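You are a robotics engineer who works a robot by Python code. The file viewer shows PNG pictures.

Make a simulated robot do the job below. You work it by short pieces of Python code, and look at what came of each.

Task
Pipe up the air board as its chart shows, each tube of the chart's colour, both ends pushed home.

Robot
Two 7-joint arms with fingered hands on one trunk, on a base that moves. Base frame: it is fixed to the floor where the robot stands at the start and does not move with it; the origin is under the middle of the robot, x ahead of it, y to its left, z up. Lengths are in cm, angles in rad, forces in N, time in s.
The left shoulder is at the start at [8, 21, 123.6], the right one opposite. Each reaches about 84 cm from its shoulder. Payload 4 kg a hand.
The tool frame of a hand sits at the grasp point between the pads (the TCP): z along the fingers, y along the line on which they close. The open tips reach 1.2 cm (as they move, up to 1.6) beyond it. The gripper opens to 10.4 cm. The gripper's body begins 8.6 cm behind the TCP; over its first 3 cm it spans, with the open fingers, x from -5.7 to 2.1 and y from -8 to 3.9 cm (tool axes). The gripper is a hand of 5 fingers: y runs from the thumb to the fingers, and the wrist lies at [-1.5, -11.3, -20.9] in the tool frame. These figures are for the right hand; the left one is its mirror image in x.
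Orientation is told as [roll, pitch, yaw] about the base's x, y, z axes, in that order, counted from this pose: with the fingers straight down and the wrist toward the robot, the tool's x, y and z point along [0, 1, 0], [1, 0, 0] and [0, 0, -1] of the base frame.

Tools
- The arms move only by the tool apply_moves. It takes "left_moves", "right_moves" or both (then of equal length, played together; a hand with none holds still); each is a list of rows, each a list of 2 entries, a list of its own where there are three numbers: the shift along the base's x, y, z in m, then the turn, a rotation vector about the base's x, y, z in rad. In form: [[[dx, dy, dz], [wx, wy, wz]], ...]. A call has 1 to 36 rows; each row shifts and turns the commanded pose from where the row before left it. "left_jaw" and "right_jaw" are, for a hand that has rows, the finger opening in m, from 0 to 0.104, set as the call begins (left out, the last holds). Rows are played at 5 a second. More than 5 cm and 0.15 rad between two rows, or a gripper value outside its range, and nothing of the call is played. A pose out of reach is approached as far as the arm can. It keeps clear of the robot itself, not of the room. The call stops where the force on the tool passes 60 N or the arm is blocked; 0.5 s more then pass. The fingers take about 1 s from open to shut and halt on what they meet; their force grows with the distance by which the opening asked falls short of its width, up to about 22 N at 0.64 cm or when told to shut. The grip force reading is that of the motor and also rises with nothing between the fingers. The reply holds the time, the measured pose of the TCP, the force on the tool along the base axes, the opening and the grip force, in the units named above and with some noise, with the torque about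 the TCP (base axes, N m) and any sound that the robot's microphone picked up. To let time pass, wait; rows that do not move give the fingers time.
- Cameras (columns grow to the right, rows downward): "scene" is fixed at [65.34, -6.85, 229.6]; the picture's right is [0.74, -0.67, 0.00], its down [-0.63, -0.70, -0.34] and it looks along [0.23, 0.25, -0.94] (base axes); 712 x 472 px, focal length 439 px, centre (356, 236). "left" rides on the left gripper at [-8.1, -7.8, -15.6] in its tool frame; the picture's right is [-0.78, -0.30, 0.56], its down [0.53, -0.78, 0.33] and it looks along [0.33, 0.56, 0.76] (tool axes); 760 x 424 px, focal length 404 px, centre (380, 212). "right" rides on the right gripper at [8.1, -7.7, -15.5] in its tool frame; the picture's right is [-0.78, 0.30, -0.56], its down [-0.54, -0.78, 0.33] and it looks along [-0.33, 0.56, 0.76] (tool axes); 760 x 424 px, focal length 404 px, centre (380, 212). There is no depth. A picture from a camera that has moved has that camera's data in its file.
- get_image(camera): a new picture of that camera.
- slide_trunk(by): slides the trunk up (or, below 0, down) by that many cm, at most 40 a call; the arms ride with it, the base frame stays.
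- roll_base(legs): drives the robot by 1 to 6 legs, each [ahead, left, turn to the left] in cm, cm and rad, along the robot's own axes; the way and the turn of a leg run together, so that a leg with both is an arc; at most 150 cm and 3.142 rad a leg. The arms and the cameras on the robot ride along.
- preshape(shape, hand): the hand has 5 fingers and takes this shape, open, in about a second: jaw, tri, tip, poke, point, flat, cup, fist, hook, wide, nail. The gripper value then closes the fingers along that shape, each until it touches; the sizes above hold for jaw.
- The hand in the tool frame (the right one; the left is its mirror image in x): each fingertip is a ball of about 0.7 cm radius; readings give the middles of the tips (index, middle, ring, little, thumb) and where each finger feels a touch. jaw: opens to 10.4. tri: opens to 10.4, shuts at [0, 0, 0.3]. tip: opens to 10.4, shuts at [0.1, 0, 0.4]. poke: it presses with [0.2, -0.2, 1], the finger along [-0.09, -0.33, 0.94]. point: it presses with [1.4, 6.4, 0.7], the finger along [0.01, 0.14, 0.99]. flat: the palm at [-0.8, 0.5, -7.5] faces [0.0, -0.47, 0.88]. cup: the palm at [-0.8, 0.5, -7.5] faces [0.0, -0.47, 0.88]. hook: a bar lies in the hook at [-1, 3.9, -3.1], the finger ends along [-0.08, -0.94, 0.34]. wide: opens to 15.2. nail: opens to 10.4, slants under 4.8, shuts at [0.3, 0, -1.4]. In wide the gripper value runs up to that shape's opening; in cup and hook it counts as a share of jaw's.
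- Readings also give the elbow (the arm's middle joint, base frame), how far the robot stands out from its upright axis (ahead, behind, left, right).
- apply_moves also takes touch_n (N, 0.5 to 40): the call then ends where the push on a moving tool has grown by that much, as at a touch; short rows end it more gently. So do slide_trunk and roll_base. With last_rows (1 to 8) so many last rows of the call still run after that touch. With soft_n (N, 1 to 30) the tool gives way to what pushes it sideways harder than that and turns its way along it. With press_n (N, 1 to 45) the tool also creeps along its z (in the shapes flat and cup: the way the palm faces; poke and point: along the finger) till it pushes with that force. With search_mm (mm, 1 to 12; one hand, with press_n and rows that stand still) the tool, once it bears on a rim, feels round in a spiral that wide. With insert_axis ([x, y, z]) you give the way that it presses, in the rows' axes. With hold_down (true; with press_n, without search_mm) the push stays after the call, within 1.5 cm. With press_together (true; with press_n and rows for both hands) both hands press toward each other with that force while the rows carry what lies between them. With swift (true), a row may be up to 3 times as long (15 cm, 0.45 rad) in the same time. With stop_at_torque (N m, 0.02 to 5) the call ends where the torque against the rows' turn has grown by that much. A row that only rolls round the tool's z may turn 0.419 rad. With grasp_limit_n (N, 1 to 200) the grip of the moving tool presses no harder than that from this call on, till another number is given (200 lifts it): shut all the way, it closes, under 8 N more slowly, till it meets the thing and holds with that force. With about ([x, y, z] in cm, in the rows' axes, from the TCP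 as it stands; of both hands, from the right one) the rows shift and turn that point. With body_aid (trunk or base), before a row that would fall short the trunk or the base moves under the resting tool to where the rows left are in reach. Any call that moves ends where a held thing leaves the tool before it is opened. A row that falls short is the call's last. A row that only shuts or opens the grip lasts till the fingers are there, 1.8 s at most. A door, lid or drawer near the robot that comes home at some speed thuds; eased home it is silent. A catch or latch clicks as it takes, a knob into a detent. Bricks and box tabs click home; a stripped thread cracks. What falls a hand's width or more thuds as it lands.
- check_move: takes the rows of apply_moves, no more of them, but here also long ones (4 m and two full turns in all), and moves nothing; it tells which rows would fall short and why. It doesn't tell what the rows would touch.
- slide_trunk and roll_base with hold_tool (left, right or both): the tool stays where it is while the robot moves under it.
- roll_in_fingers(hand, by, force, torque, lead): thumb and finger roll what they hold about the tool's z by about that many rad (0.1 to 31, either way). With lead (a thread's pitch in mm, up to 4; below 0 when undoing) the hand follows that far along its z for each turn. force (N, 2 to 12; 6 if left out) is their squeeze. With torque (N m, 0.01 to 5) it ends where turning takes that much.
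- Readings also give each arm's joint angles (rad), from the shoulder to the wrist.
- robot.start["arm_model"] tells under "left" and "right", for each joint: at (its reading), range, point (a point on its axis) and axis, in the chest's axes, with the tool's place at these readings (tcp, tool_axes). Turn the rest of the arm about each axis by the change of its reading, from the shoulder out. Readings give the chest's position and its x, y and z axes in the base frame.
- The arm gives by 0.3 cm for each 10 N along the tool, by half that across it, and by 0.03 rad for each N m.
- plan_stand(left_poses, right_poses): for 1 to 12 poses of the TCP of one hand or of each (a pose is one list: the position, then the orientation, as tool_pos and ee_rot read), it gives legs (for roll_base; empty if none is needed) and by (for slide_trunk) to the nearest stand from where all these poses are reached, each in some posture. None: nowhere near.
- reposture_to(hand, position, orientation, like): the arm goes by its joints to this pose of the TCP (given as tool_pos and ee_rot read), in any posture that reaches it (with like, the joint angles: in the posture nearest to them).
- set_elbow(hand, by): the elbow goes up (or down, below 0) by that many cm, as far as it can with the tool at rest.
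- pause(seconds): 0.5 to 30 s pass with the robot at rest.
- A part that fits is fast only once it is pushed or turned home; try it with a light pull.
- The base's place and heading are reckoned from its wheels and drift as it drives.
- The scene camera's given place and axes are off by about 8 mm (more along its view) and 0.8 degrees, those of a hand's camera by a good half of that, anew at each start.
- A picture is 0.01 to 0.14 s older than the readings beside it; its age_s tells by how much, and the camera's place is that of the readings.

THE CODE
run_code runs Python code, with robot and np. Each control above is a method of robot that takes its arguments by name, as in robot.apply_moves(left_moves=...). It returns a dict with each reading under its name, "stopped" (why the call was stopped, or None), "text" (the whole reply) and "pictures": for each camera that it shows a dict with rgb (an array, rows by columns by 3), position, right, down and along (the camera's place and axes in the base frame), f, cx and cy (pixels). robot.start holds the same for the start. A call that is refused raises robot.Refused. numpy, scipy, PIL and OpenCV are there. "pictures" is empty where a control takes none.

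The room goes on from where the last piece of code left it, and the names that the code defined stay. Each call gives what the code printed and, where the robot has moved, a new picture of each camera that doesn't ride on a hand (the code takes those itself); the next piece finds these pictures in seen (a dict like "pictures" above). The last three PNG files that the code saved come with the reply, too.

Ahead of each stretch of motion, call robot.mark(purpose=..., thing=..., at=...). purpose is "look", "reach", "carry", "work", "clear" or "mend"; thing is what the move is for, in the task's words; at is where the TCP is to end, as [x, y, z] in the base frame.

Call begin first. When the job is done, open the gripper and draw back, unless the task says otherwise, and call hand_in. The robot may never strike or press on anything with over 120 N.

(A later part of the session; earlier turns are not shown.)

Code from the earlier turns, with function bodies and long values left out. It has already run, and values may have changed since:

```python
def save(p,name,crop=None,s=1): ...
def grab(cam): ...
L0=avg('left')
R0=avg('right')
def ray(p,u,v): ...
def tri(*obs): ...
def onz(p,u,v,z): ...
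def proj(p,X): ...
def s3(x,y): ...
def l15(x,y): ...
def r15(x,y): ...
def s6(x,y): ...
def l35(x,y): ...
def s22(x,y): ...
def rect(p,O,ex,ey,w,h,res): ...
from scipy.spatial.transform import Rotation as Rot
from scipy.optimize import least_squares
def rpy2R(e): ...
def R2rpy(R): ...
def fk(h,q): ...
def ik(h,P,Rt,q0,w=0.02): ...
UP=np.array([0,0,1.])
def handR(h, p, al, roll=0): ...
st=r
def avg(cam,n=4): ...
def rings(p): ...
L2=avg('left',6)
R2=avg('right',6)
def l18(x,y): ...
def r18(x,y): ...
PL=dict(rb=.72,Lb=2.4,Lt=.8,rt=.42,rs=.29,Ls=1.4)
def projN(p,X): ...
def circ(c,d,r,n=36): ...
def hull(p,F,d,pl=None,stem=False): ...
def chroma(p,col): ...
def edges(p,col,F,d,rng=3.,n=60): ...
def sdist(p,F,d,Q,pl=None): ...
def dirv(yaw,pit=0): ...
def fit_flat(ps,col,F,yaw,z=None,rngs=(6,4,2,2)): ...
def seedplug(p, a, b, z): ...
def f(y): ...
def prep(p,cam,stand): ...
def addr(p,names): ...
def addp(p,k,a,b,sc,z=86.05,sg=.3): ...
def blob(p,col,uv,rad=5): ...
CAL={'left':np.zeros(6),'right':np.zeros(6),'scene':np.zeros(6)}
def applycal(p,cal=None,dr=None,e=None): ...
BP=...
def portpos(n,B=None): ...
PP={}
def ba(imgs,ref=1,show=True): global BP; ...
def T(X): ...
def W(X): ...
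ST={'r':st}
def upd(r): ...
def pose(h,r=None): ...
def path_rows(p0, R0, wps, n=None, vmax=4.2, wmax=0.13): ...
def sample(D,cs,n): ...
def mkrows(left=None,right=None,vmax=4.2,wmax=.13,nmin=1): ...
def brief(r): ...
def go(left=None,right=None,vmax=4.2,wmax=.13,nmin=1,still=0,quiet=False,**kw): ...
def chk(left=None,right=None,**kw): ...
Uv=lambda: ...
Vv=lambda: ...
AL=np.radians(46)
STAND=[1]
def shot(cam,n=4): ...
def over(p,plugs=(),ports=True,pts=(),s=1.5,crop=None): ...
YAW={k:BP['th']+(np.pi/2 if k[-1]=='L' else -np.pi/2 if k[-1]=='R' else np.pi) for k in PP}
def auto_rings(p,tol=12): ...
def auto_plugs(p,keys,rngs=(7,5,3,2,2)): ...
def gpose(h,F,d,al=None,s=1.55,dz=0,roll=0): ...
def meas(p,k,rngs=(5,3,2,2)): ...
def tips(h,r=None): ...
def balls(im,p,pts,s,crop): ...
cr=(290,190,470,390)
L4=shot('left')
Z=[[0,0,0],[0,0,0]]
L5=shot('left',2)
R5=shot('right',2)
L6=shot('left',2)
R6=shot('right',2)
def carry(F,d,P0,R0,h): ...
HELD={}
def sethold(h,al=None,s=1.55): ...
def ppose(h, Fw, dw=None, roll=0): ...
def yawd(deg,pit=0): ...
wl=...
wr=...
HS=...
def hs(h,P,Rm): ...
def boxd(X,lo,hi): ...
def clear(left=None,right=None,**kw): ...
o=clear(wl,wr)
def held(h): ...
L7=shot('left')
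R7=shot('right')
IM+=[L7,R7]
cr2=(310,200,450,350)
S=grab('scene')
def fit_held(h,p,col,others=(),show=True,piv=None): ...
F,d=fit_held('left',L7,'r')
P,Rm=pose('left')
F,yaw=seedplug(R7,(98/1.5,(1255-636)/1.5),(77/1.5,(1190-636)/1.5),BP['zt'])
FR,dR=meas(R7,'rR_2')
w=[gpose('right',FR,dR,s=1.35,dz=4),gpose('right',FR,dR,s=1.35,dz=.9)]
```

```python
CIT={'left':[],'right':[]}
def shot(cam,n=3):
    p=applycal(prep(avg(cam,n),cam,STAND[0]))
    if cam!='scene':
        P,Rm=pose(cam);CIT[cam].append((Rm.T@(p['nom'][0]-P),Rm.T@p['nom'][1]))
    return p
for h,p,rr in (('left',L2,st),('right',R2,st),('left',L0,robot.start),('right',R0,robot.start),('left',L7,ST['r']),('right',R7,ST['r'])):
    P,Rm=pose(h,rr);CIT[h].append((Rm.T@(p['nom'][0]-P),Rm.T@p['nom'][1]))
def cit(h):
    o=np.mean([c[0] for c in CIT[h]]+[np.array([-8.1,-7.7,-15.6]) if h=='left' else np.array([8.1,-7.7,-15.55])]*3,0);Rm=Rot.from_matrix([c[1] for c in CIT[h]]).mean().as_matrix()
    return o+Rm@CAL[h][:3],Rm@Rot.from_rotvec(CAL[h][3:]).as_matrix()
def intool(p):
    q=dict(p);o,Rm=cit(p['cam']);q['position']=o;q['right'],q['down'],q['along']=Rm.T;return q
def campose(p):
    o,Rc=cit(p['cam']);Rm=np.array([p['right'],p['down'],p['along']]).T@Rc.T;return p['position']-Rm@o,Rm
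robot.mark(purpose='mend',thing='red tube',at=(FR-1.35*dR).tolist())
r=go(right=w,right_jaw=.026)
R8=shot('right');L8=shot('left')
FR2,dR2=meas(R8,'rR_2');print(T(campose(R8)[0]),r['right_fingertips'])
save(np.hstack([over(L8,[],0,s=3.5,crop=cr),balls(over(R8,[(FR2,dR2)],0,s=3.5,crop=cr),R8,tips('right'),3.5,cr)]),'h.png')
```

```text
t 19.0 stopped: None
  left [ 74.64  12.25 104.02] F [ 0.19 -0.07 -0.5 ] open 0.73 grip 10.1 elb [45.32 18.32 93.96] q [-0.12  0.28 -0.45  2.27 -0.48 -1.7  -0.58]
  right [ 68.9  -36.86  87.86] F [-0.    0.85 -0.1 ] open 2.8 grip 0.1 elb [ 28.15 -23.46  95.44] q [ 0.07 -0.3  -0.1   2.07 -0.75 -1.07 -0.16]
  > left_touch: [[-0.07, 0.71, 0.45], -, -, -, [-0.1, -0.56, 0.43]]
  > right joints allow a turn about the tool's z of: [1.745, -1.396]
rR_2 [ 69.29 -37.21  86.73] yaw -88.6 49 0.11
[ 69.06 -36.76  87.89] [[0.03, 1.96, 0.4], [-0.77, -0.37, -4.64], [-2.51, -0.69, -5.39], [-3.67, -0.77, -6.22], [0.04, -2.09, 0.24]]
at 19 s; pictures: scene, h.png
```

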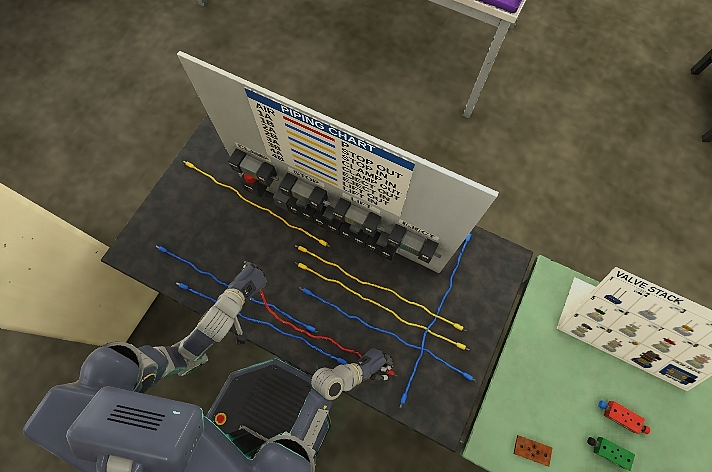

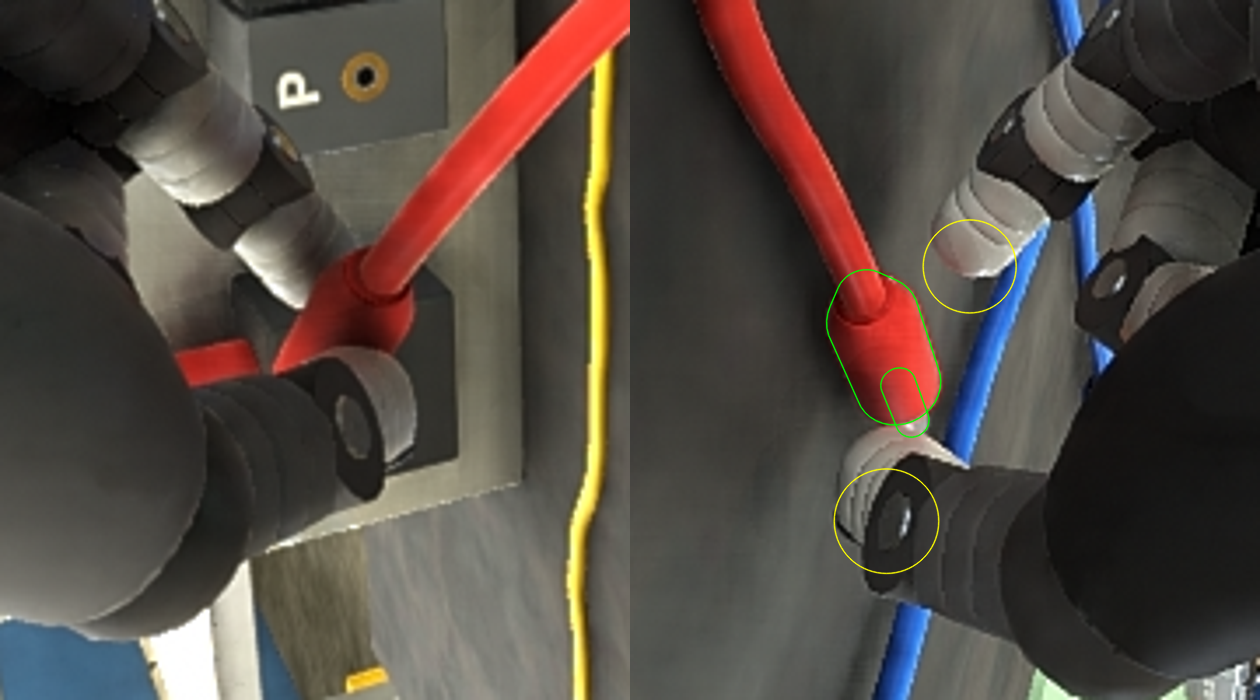

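```python
def fit_held(h,p,col,others=(),show=True,x0=None,PR=None):
    # in the tool frame; others: pictures of the other hand's camera, taken at the same time
    d0=handR(h,Uv(),HELD[h]['al']).T@Uv();n0=handR(h,Uv(),HELD[h]['al']).T@UP;yv=np.array([0,1.,0])
    c0=np.array([.08 if h=='right' else -.08,.05,.44]);ps=[intool(p)]
    for q in others:
        P,Rm=PR or campose(p);q=dict(q);q['position']=Rm.T@(q['position']-P)
        for k in ('right','down','along'): q[k]=Rm.T@q[k]
        ps.append(q)
    def mk(x):
        d=d0*np.cos(x[0])+np.sin(x[0])*n0+x[1]*yv;d/=np.linalg.norm(d);return c0+x[2]*n0+x[3]*yv+x[4]*d,d
    x=np.array(HELD[h].get('x',[0,0,0,0,HELD[h].get('s',1.5)]) if x0 is None else x0,float);s0=HELD[h].get('s',1.5)
    for rng in (5,4,3,2,2):
        F,d=mk(x);Q=[edges(q,col,F,d,rng,n=90) for q in ps]
        if len(Q[0]):
            a=proj(ps[0],F-d*1.0);ax=proj(ps[0],F-d*2.5)-a;ax/=np.linalg.norm(ax);side=np.array([ax[1],-ax[0]]);rad=PL['rb']*404/18.8
            keep=((Q[0]-a)@ax>6)|(np.abs((Q[0]-a)@side)>rad-2.5);Q[0]=Q[0][keep]
        def f(y):
            F,d=mk(y);return np.r_[np.concatenate([sdist(q,F,d,e)/.6 for q,e in zip(ps,Q)]),y[0]/.4,y[1]/.04,y[2]/.1,y[3]/.07,(y[4]-s0)/.15]
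        r=least_squares(f,x,loss='soft_l1',f_scale=1.5);x=r.x
    F,d=mk(x)
    if show: print(h,'pitch %.1f yaw %.1f up %.2f lat %.2f s %.2f'%(np.degrees(x[0]),np.degrees(x[1]),*x[2:]),[len(q) for q in Q],'res %.2f'%np.median(np.abs(r.fun)*.6))
    return F,d,x
ims=[]
x=None
for p in (L5,L6,L7,L8):
    F,d,x=fit_held('left',p,'r',x0=x);ims.append(over(intool(p),[(F,d)],0,s=3,crop=cr2))
ims2=[]
for p in (R5,R6):
    F,d,x=fit_held('right',p,'r');ims2.append(over(intool(p),[(F,d)],0,s=3,crop=cr2))
ims2.append(balls(over(intool(R8),[],0,s=3,crop=cr2),intool(R8),[np.array([0.05,2.0,.4]),np.array([0,-2.09,.24])],3,cr2))
ims2.append(balls(over(intool(L4),[],0,s=3,crop=cr2),intool(L4),[np.array([-0.05,2.33,.4]),np.array([0,-2.44,.27])],3,cr2))
save(np.vstack([np.hstack(ims),np.hstack(ims2)]),'h.png')
```

```text
left pitch 0.5 yaw -0.6 up 0.08 lat 0.09 s 1.39 [30] res 0.22
left pitch 6.1 yaw -2.6 up 0.02 lat 0.14 s 1.43 [45] res 0.23
left pitch 8.9 yaw -3.2 up -0.01 lat 0.08 s 1.30 [48] res 0.23
left pitch 10.0 yaw -1.6 up 0.03 lat 0.08 s 1.34 [43] res 0.20
right pitch -34.4 yaw -10.4 up 0.78 lat 0.33 s 0.67 [5] res 1.30
right pitch 3.5 yaw -3.8 up -0.01 lat 0.21 s 1.40 [49] res 0.12
at 19 s; pictures: h.png
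```

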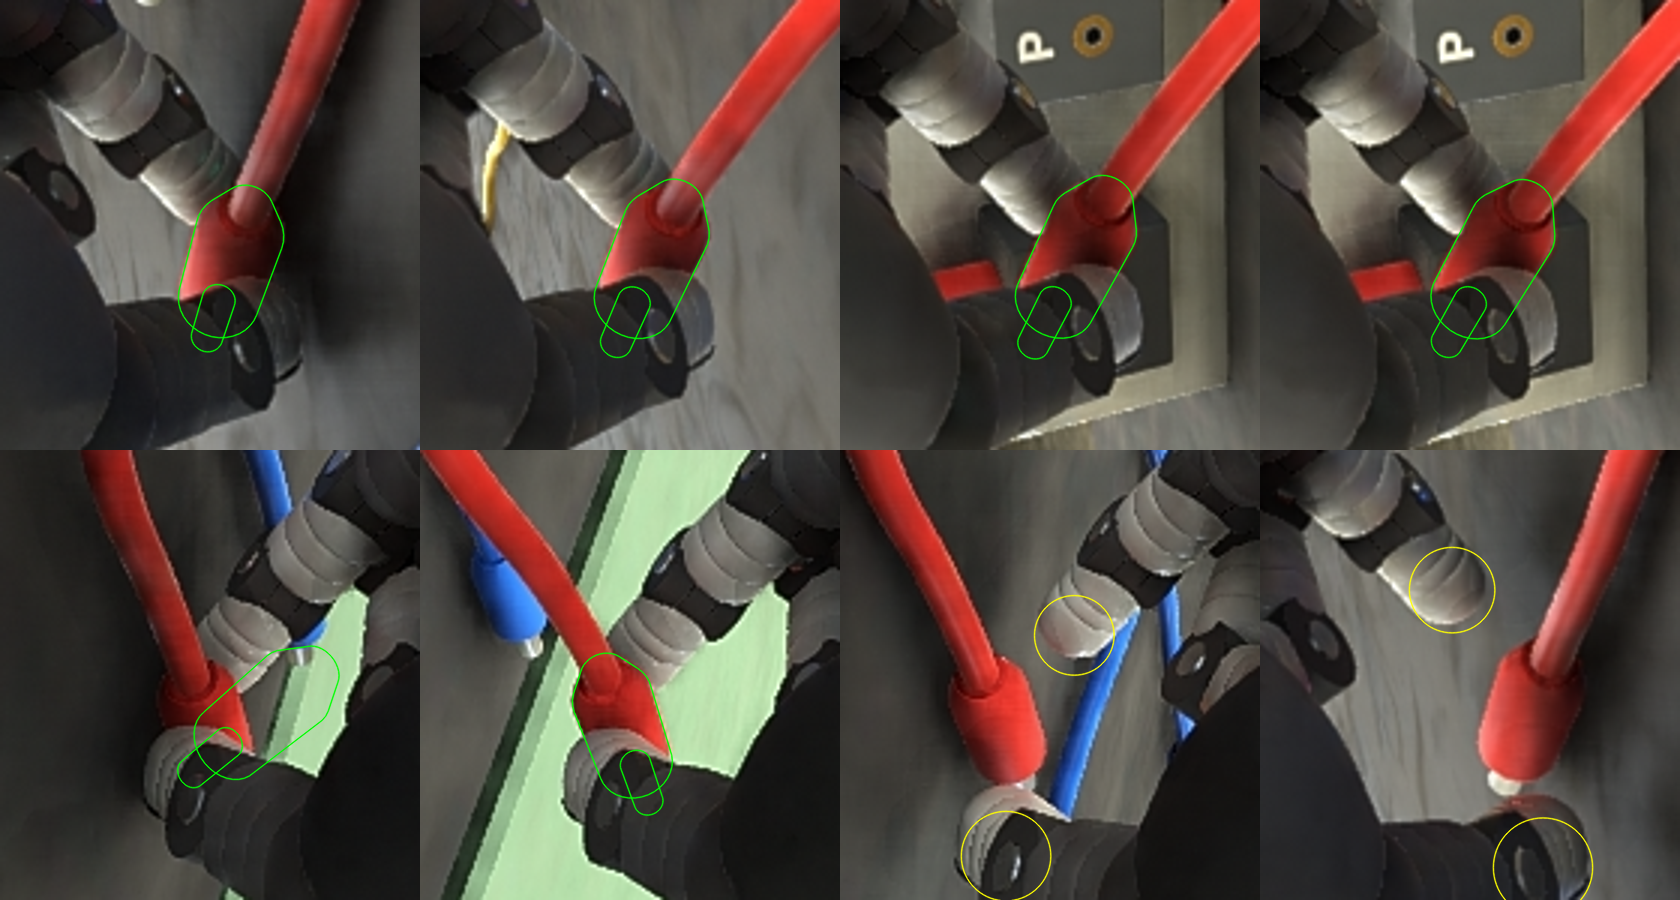

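```python
def bestpose(h,p):
    P,Rm=pose(h);P2,R2_=campose(p);return (P+P2)/2,Rot.from_matrix([Rm,R2_]).mean().as_matrix()
def rel(h,p,tgt):
    # target as it must be given so that the true pose (as the picture p has it) ends at tgt
    P,Rm=pose(h);P2,R2_=campose(p);return tgt[0]+(P-P2),tgt[1]@R2_.T@Rm
t=rel('right',R8,gpose('right',FR2,dR2,s=1.4,dz=.22))
robot.mark(purpose='mend',thing='red tube',at=t[0].tolist())
r=go(right=[t],nmin=2)
r=upd(robot.apply_moves(right_moves=[Z,Z],right_jaw=0));brief(r);print(r['right_fingertips'])
```

```text
t 19.7 stopped: None
  left [ 74.65  12.24 104.01] F [ 0.49 -0.4   0.9 ] open 0.73 grip 9.8 elb [45.32 18.32 93.96] q [-0.12  0.28 -0.45  2.27 -0.48 -1.7  -0.58]
  right [ 69.26 -36.83  87.23] F [-0.92 -0.19 -0.1 ] open 2.8 grip 0.0 elb [ 28.38 -23.66  95.61] q [ 0.07 -0.29 -0.09  2.05 -0.73 -1.05 -0.17]
  > left_touch: [[-0.08, 0.73, 0.51], -, -, -, [-0.09, -0.64, 0.36]]
  > right joints allow a turn about the tool's z of: [1.745, -1.571]
t 22.2 stopped: None
  left [ 74.62  12.27 104.03] F [ 0.15 -0.16  0.2 ] open 0.73 grip 10.0 elb [45.32 18.32 93.96] q [-0.12  0.28 -0.45  2.27 -0.48 -1.7  -0.58]
  right [ 69.28 -36.84  87.26] F [-1.47 -0.52  3.5 ] open 0.82 grip 21.9 elb [ 28.72 -23.41  95.38] q [ 0.07 -0.29 -0.09  2.05 -0.73 -1.05 -0.17]
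  > left_mean force: [0.0, -0.03, -0.05]
  > left_touch: [[-0.07, 0.73, 0.54], -, -, -, [-0.1, -0.63, 0.37]]
  > right_mean force: [-0.15, -0.25, 0.75]
  > right_touch: [[0.07, 0.61, 0.37], -, -, -, [0.13, -0.64, 0.33]]
  > right joints allow a turn about the tool's z of: [1.745, -1.571]
[[0.11, 0.86, 0.44], [-0.82, -0.15, -5.8], [-2.48, -0.52, -6.5], [-3.66, -0.42, -7.06], [0.02, -1.2, 0.19]]
at 22 s; pictures: scene
```

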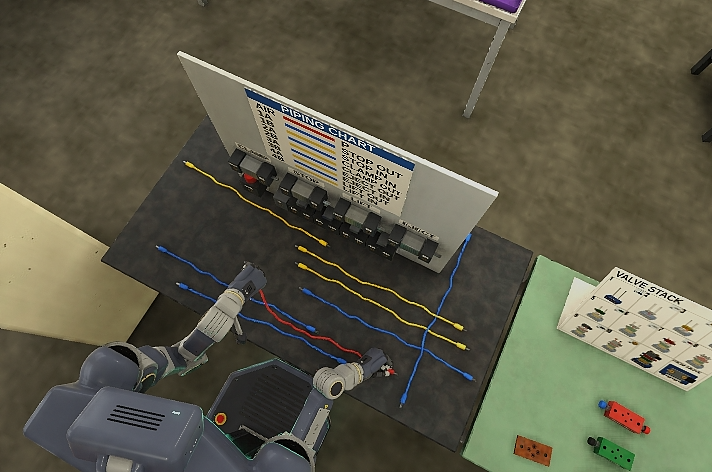

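```python
HELD['left']['s']=1.35;HELD['right']['s']=1.4
F,d,x=fit_held('left',L8,'r',x0=[.15,0,0,0,1.35]);HELD['left'].update(F=F,d=d,x=x)
sethold('right',s=1.4);HELD['right']['s']=1.4
P0,R0_=pose('right')
wl=[ppose('left',W([78,22,103]),yawd(35)),ppose('left',W([83,30,101]),yawd(10)),ppose('left',portpos('AIR')-Uv()*4.5+UP*.2)]
wr=[(P0+UP*5+Vv()*2,R0_),ppose('right',W([74,-18,101]),yawd(-55)),ppose('right',W([83,10,101]),yawd(-12)),ppose('right',portpos('P')-Uv()*4.5+UP*.2)]
o=clear(wl,wr);assert o[:,0].min()>1.5 and o[:,3].max()<53
robot.mark(purpose='carry',thing='red tube',at=wl[-1][0].tolist())
r=go(wl,wr)
L9=shot('left');R9=shot('right')
save(np.vstack([over(L9,[held('left'),held('right')]),over(R9,[held('left'),held('right')])]),'h.png')
```

```text
left pitch 10.0 yaw -1.7 up 0.05 lat 0.06 s 1.30 [44] res 0.21
19 rows; min hand-hand 3.4, board 4.0, table 1.7; max sep 51.7
t 26.5 stopped: stopped in row 19 (left hand): the held thing left the tool; the commanded pose is now the measured one
  left [94.01 30.39 94.68] F [ 0.32 -0.01  0.1 ] open 0.0 grip 15.3 elb [ 57.96  28.82 102.75] q [ 0.5   0.88 -0.02  0.95  0.88 -1.63 -2.15]
  right [93.63 18.2  94.68] F [-0.15  0.16 -0.2 ] open 0.79 grip 22.0 elb [ 60.01 -15.33 103.75] q [-0.43  0.91 -0.49  0.9   0.37 -0.75 -1.02]
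  > left joints allow a turn about the tool's z of: [1.396, -5.411]
  > right joints allow a turn about the tool's z of: [1.92, -0.873]
  > heard: thud, thud
  > stopped in row 19 (left hand): the held thing left the tool; the commanded pose is now the measured one
at 27 s; pictures: scene, h.png
```

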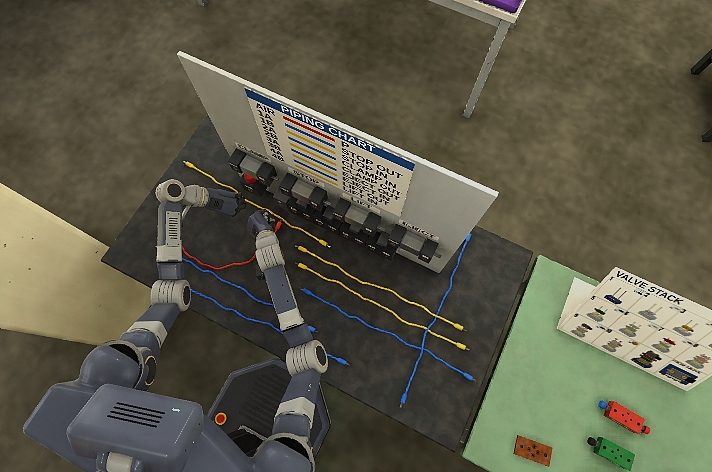

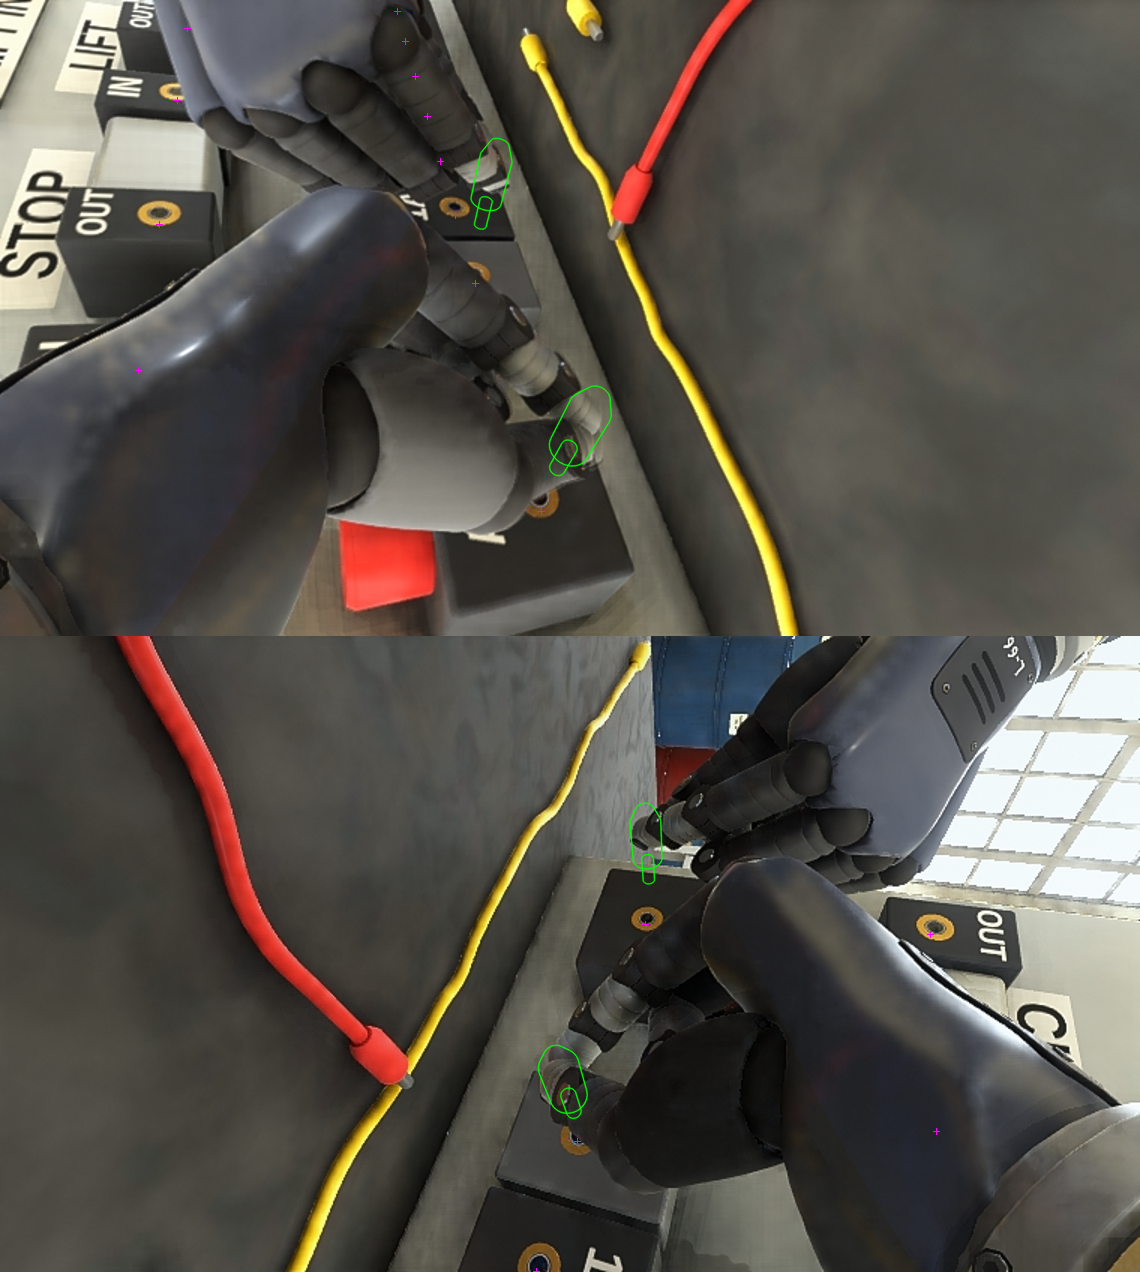

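```python
r=ST['r'];print(r['left_fingertips'],r['right_fingertips'])
L9=shot('left');R9=shot('right');S9=shot('scene',6)
auto_rings(L9);auto_rings(R9);auto_plugs(L9,['y0R']);IM+=[L9,R9];ba(IM)
save(S9,'s.png',(130,150,370,370),5)
a=over(L9,[],0,s=5,crop=(240,40,380,180));b=over(R9,[],0,s=5,crop=(400,50,540,190))
c=over(L9,[],0,s=5,crop=(290,200,430,340));d=over(R9,[],0,s=5,crop=(330,200,470,340))
save(np.vstack([np.hstack([a,b]),np.hstack([c,d])]),'h.png')
```

```text
[[-0.13, 0.52, 0.58], [0.88, -0.41, -4.63], [2.52, -0.69, -5.51], [3.6, -0.72, -6.26], [0.2, -0.6, 0.28]] [[0.28, 0.32, 0.14], [-0.82, -0.15, -5.8], [-2.43, -0.45, -6.49], [-3.66, -0.42, -7.06], [0.22, -0.57, -0.01]]
left rings ['1A', 'STOP_OUT', 'STOP_IN']
right rings ['AIR', 'CLAMP_OUT']
y0R [96.9   0.49 86.73] yaw -93.9 56 0.22
left 0 13 rms 0.17 max 0.44 [ 0.03 -0.02 -0.02] [0.35 0.09 0.01]
right 0 5 rms 0.10 max 0.19 [-0.04  0.02 -0.02] [0.14 0.61 0.4 ]
left 1 9 rms 0.13 max 0.37 [ 0.01 -0.   -0.11] [ 0.41 -0.12  0.45]
right 1 12 rms 0.15 max 0.37 [ 0.01 -0.    0.04] [-0.56 -0.65 -0.24]
scene 1 15 rms 0.41 max 0.97 [ 0. -0.  0.] [-0.06 -0.01 -0.05]
left 1 10 rms 0.11 max 0.27 [0.01 0.03 0.06] [ 0.15  0.86 -0.6 ]
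right 1 2 rms 0.07 max 0.14 [ 0.01 -0.02  0.04] [-0.27 -0.29 -0.07]
left 1 5 rms 0.10 max 0.19 [-0.05 -0.02 -0.03] [-0.33  0.1   0.27]
right 1 1 rms 0.06 max 0.07 [0.02 0.01 0.01] [-0.02 -0.1   0.2 ]
left 1 9 rms 0.28 max 0.80 [ 0.01 -0.08  0.03] [-0.87 -0.93 -0.06]
right 1 5 rms 0.11 max 0.23 [-0.03  0.01 -0.  ] [ 0.36  0.26 -0.02]
left 1 4 rms 1.10 max 2.99 [-0.01  0.04  0.02] [ 0.57  0.38 -0.01]
right 1 2 rms 0.08 max 0.12 [ 0.02  0.02 -0.05] [-0.49  0.46 -0.14]
{'th': '0.357+-0.001', 'ul': '100.127+-0.047', 'uu': '100.134+-0.047', 'zl': '94.071+-0.062', 'zu': '107.579+-0.068', 'vl': '13.012+-0.134', 'dl': '4.806+-0.007', 'vu': '32.129+-0.133', 'du': '18.021+-0.025', 'wu': '10.002+-0.018', 'vair': '30.128+-0.141', 'uair': '100.153+-0.055', 'vp': '18.118+-0.136', 'zt': '86.812+-0.061'}
left [0.08 0.27 0.38] [ 0.1  -0.13  0.39] sd [0.07 0.06 0.08]
right [-0.06 -0.4  -1.24] [-0.28 -0.42 -0.3 ] sd [0.08 0.07 0.07]
scene [ 0.69  0.5  -0.22] [-0.3   0.53  0.3 ] sd [0.91 0.86 0.37]
{0: array([-0.29, -0.55,  0.01]), 1: array([0., 0., 0.])}
at 27 s; pictures: s.png, h.png
```

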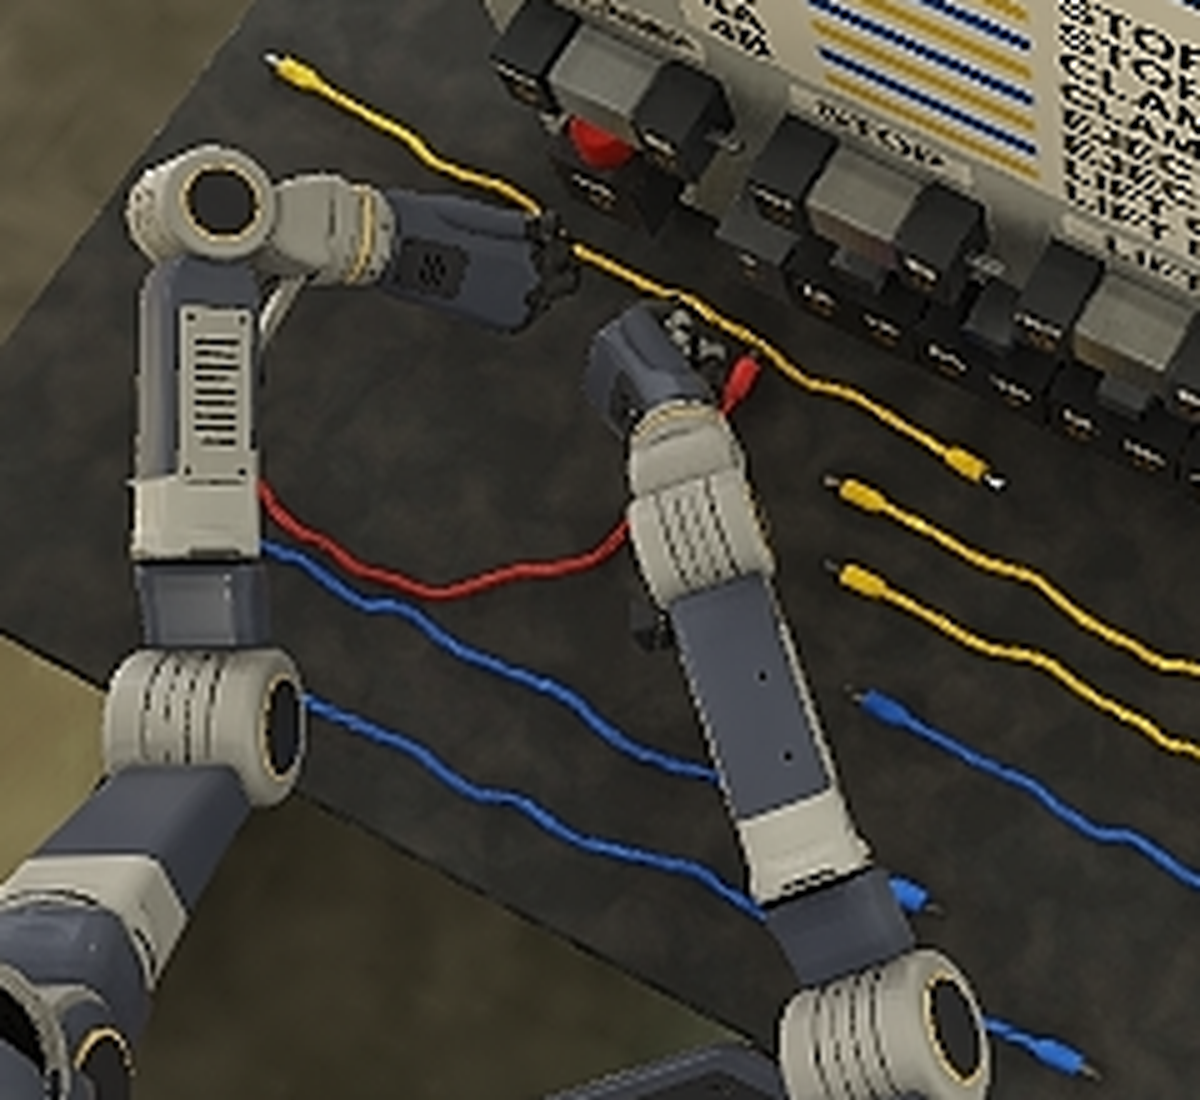

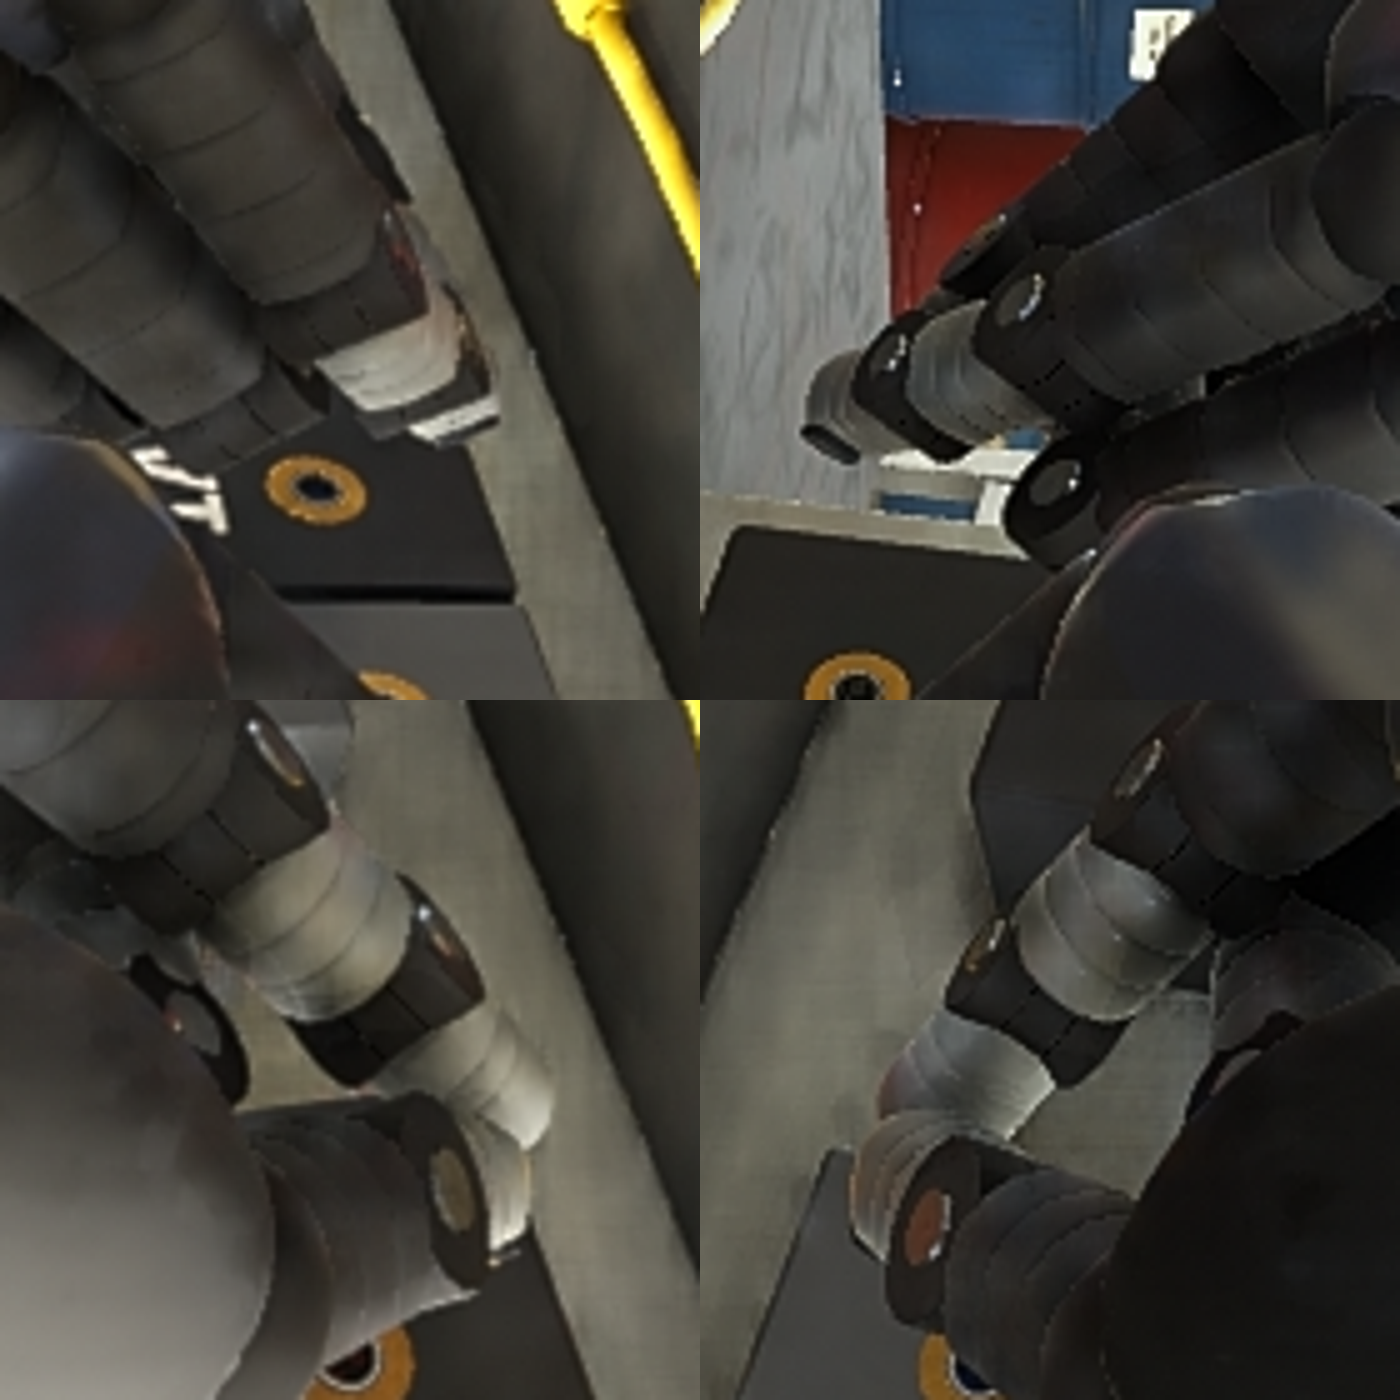

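```python
L9['obs'].pop('y0R',None);ba(IM,show=False)
def fit_free(ps,col,F,d,rngs=(5,4,3,2,2),zw=0):
    x=np.r_[F,np.arctan2(d[1],d[0]),np.arcsin(d[2])]
    for rng in rngs:
        Q=[edges(p,col,x[:3],dirv(x[3],x[4]),rng) for p in ps]
        def f(y): return np.r_[np.concatenate([sdist(p,y[:3],dirv(y[3],y[4]),q) for p,q in zip(ps,Q)]),(y-x)*.2,y[4]*zw]
        r=least_squares(f,x,loss='soft_l1',f_scale=.4,x_scale=[1,1,1,.3,.3]);x=r.x
    print('F',T(x[:3]),'yaw %.1f pitch %.1f'%(np.degrees(x[3]-BP['th']),np.degrees(x[4])),[len(q) for q in Q],'%.2f'%np.median(np.abs(r.fun)))
    return x[:3],dirv(x[3],x[4])
A,_=tri((L9,623/1.5,218/1.5),(R9,396/1.5,(1071-636)/1.5));B,_=tri((L9,643/1.5,167/1.5),(R9,360/1.5,(1035-636)/1.5));print(T(A),T(B))
FR,dR=fit_free([L9,R9],'r',A,(A-B)/np.linalg.norm(A-B))
P,Rm=campose(L9)
for n,o in dict(PIP=[(L9,290+265/5,200+50/5),(R9,400+320/5,50+297/5)],DIP=[(L9,290+437/5,200+228/5),(R9,400+193/5,50+355/5)]).items():
    X,e=tri(*o);print(n,Rm.T@(X-P),e)
print(T(onz(S9,130+270/5,150+60/5,86.8)))
```

```text
[96.72 17.65 86.84] [93.64 17.5  86.82]
F [96.5  17.61 86.86] yaw 2.1 pitch 0.7 [56, 55] 0.23
PIP [-1.29  1.87 -3.54] [0.07022571657772193, 0.07022571657774067]
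DIP [-0.98  1.05 -1.17] [0.013095797121443396, 0.013095797121462676]
[101.33  61.08  86.8 ]
at 27 s; pictures: none, as the robot has not moved
```

```python
dRh=dirv(np.arctan2(dR[1],dR[0]))
robot.mark(purpose='mend',thing='red tube',at=(FR-1.4*dRh).tolist())
r=upd(robot.preshape(shape='nail',hand='right'));print(r['right_fingertips'])
Rm=handR('right',dRh,AL);t=(FR-1.4*dRh+UP*3.2-Rm@np.array([.3,0,-1.0]),Rm)
r=go(right=[t],right_jaw=.026,nmin=4);print(r['right_fingertips'])
L10=shot('left');R10=shot('right')
a=over(L10,[(FR,dR)],0,s=3.5,crop=(270,0,470,200));b=over(R10,[(FR,dR)],0,s=3.5,crop=(290,190,490,390))
save(np.hstack([a,b]),'h.png')
```

```text
[[0.0, 5.16, 0.49], [-0.97, -0.39, -4.65], [-2.48, -0.7, -5.5], [-3.63, -0.8, -6.16], [0.1, -5.65, 0.25]]
t 29.9 stopped: None
  left [93.99 30.31 94.71] F [-0.35  0.77 -0.1 ] open 0.0 grip 22.6 elb [ 58.    28.75 102.75] q [ 0.5   0.88 -0.02  0.95  0.88 -1.63 -2.15]
  right [96.09 17.56 89.6 ] F [-0.6   0.12 -0.3 ] open 2.48 grip 0.1 elb [ 60.34 -15.26 104.48] q [-0.43  0.94 -0.49  0.66  0.56 -0.56 -1.25]
  > right joints allow a turn about the tool's z of: [0.524, -0.698]
[[0.16, 1.86, -1.42], [-0.93, -0.36, -4.82], [-2.51, -0.62, -5.62], [-3.63, -0.8, -6.16], [0.15, -2.09, -1.48]]
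at 30 s; pictures: scene, h.png
```

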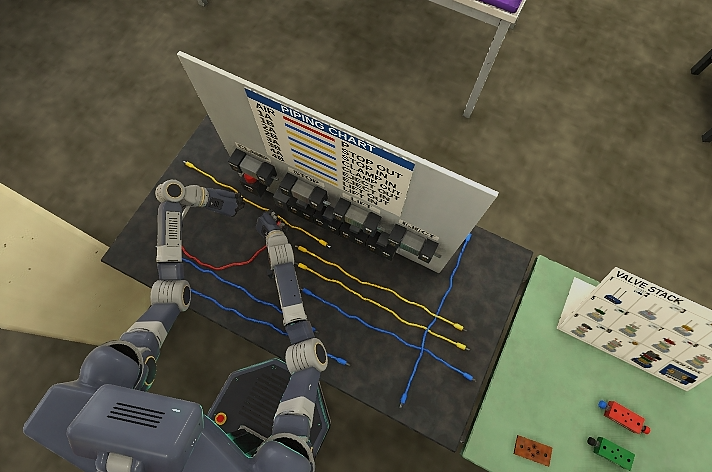

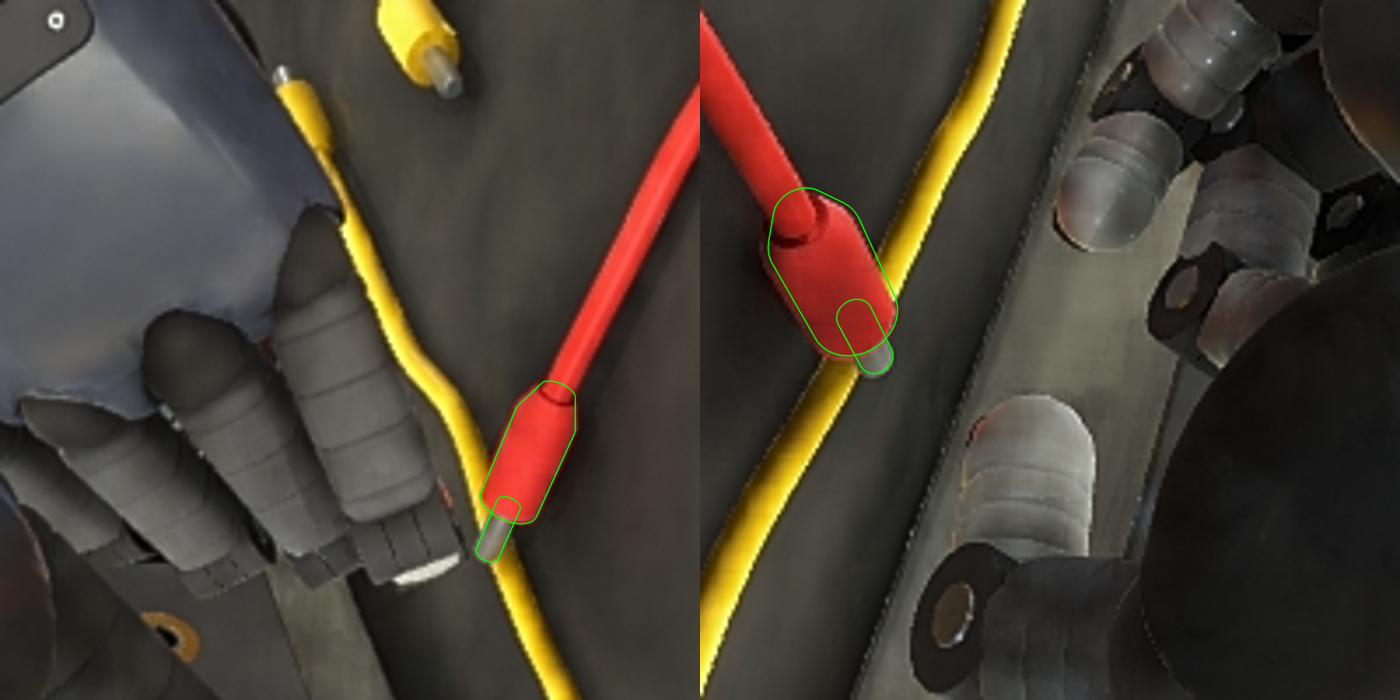

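```python
PINN=np.array([.17,-.08,-1.44])
def npose(h,F,d,s=1.45,dz=0,al=None):
    Rm=handR(h,d,AL if al is None else al);return (F-d*s+UP*dz-Rm@(PINN*[1 if h=='right' else -1,1,1]),Rm)
F0=np.r_[FR[:2],BP['zt']]
t=npose('right',F0,dRh,dz=.5)
r=go(right=[t],nmin=3,quiet=True)
r=upd(robot.apply_moves(right_moves=[[[0,0,-.002],[0,0,0]]]*4,touch_n=2));brief(r);print(r['right_fingertips'])
R11=shot('right');L11=shot('left')
a=over(L11,[(FR,dR)],0,s=3.5,crop=(300,0,500,200));b=over(R11,[(FR,dR)],0,s=3.5,crop=(290,190,490,390))
save(np.hstack([a,b]),'h.png')
```

```text
t 32.4 stopped: stopped in row 4 (right hand): the force on the tool changed by as much as was asked; the commanded pose now lies on the row's line, as far along as the tool got
  left [94.   30.32 94.72] F [-0.12  0.26  0.  ] open 0.0 grip 22.3 elb [ 58.    28.75 102.75] q [ 0.5   0.88 -0.02  0.95  0.88 -1.63 -2.15]
  right [96.19 17.7  86.08] F [0.76 0.04 0.7 ] open 2.59 grip 0.1 elb [ 60.06 -14.24 104.68] q [-0.46  0.94 -0.48  0.53  0.64 -0.46 -1.34]
  > right_touch: [-, -, -, -, [0.82, -1.6, -0.79]]
  > right joints allow a turn about the tool's z of: [0.524, -0.524]
  > stopped in row 4 (right hand): the force on the tool changed by as much as was asked; the commanded pose now lies on the row's line, as far along as the tool got
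[[0.22, 1.92, -1.46], [-0.87, -0.37, -4.72], [-2.51, -0.72, -5.46], [-3.63, -0.8, -6.16], [0.15, -2.09, -1.48]]
at 32 s; pictures: scene, h.png
```

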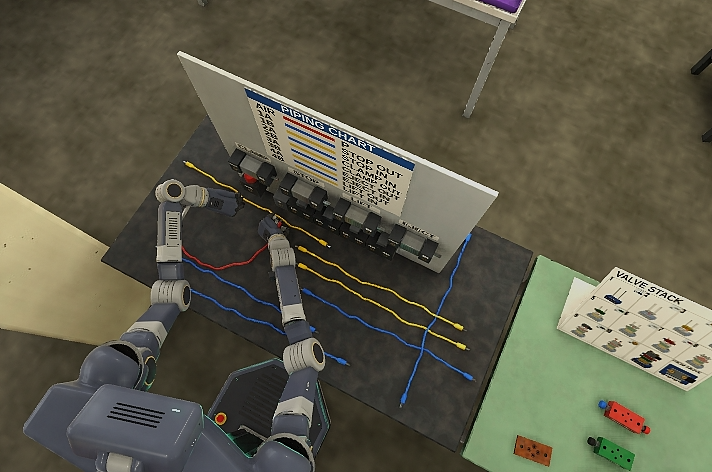

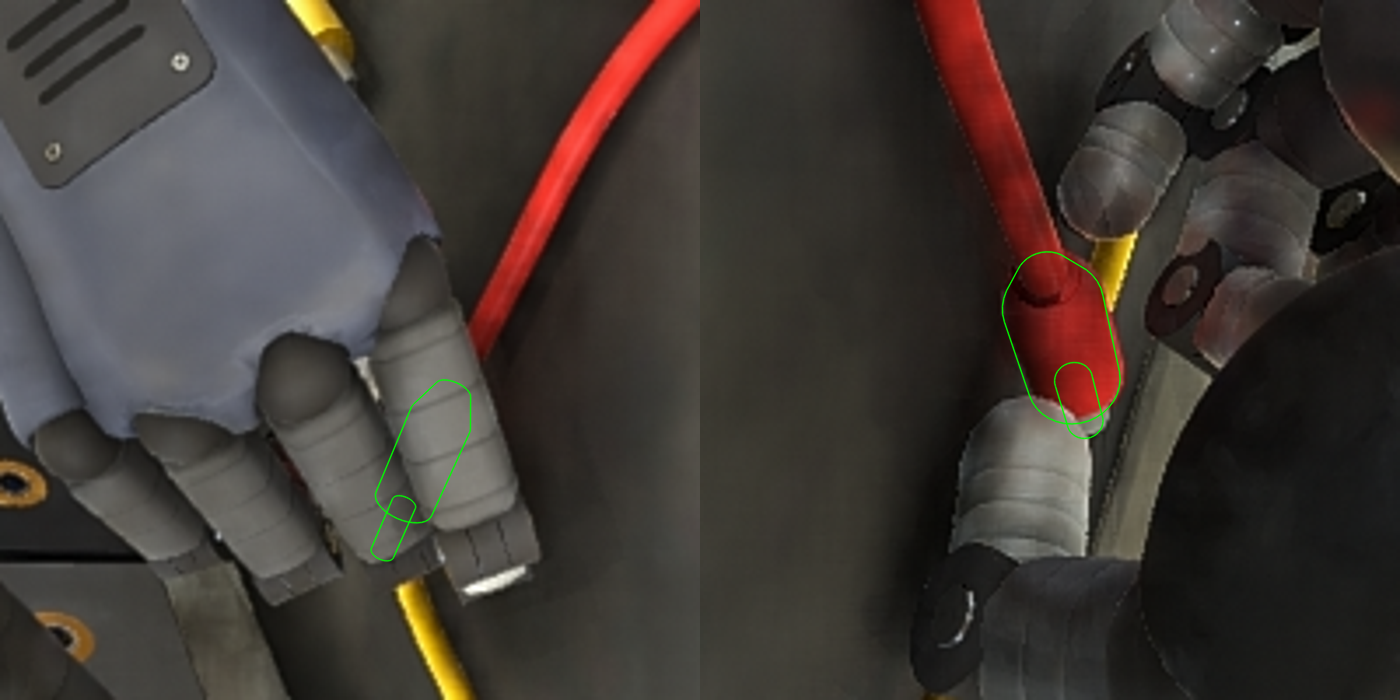

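```python
r=upd(robot.apply_moves(right_moves=[Z],right_jaw=0,grasp_limit_n=6));brief(r);print(r['right_fingertips'])
R12=shot('right',2)
robot.mark(purpose='carry',thing='red tube',at=(portpos('P')-Uv()*4).tolist())
P0,R0_=pose('right')
r=go(right=[(P0+UP*7.2-Uv()*.3,R0_)],vmax=1.5);print(r['right_fingertips'])
R13=shot('right');L13=shot('left')
cr3=(320,200,460,350)
save(np.hstack([over(R12,[],0,s=4,crop=cr3),over(R13,[],1,s=4,crop=cr3),over(L13,[],1,s=4,crop=(260,60,400,210))]),'h.png')
```

```text
t 33.0 stopped: None
  left [93.97 30.31 94.72] F [0.15 0.69 0.4 ] open 0.0 grip 21.4 elb [ 58.    28.75 102.75] q [ 0.5   0.88 -0.02  0.95  0.88 -1.63 -2.15]
  right [96.17 17.71 86.12] F [0.2  0.25 2.7 ] open 1.44 grip 0.1 elb [ 60.06 -14.24 104.68] q [-0.46  0.94 -0.48  0.54  0.64 -0.46 -1.34]
  > left_mean force: [0.32, 0.06, -0.22]
  > right_mean force: [0.54, -0.08, 1.48]
  > right_touch: [[0.73, 0.89, -0.64], -, -, -, [0.82, -0.99, -0.78]]
  > right joints allow a turn about the tool's z of: [0.524, -0.524]
[[0.26, 1.33, -1.27], [-0.87, -0.37, -4.72], [-2.51, -0.72, -5.46], [-3.63, -0.8, -6.16], [0.29, -1.62, -1.46]]
t 35.0 stopped: None
  left [93.99 30.31 94.71] F [-0.22 -0.88  0.3 ] open 0.0 grip 22.2 elb [ 58.    28.75 102.75] q [ 0.5   0.88 -0.02  0.95  0.88 -1.63 -2.15]
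  right [95.81 17.62 93.29] F [ 0.18 -0.39 -0.8 ] open 0.86 grip 3.2 elb [ 60.74 -15.   104.79] q [-0.42  0.95 -0.49  0.77  0.51 -0.67 -1.18]
  > right_touch: [[0.4, 0.63, -1.29], -, -, -, [0.2, -0.74, -1.32]]
  > right joints allow a turn about the tool's z of: [0.698, -0.698]
[[0.32, 1.1, -1.29], [-0.94, -0.4, -5.46], [-2.45, -0.56, -6.1], [-3.65, -0.64, -6.78], [0.33, -1.41, -1.57]]
at 35 s; pictures: scene, h.png
```

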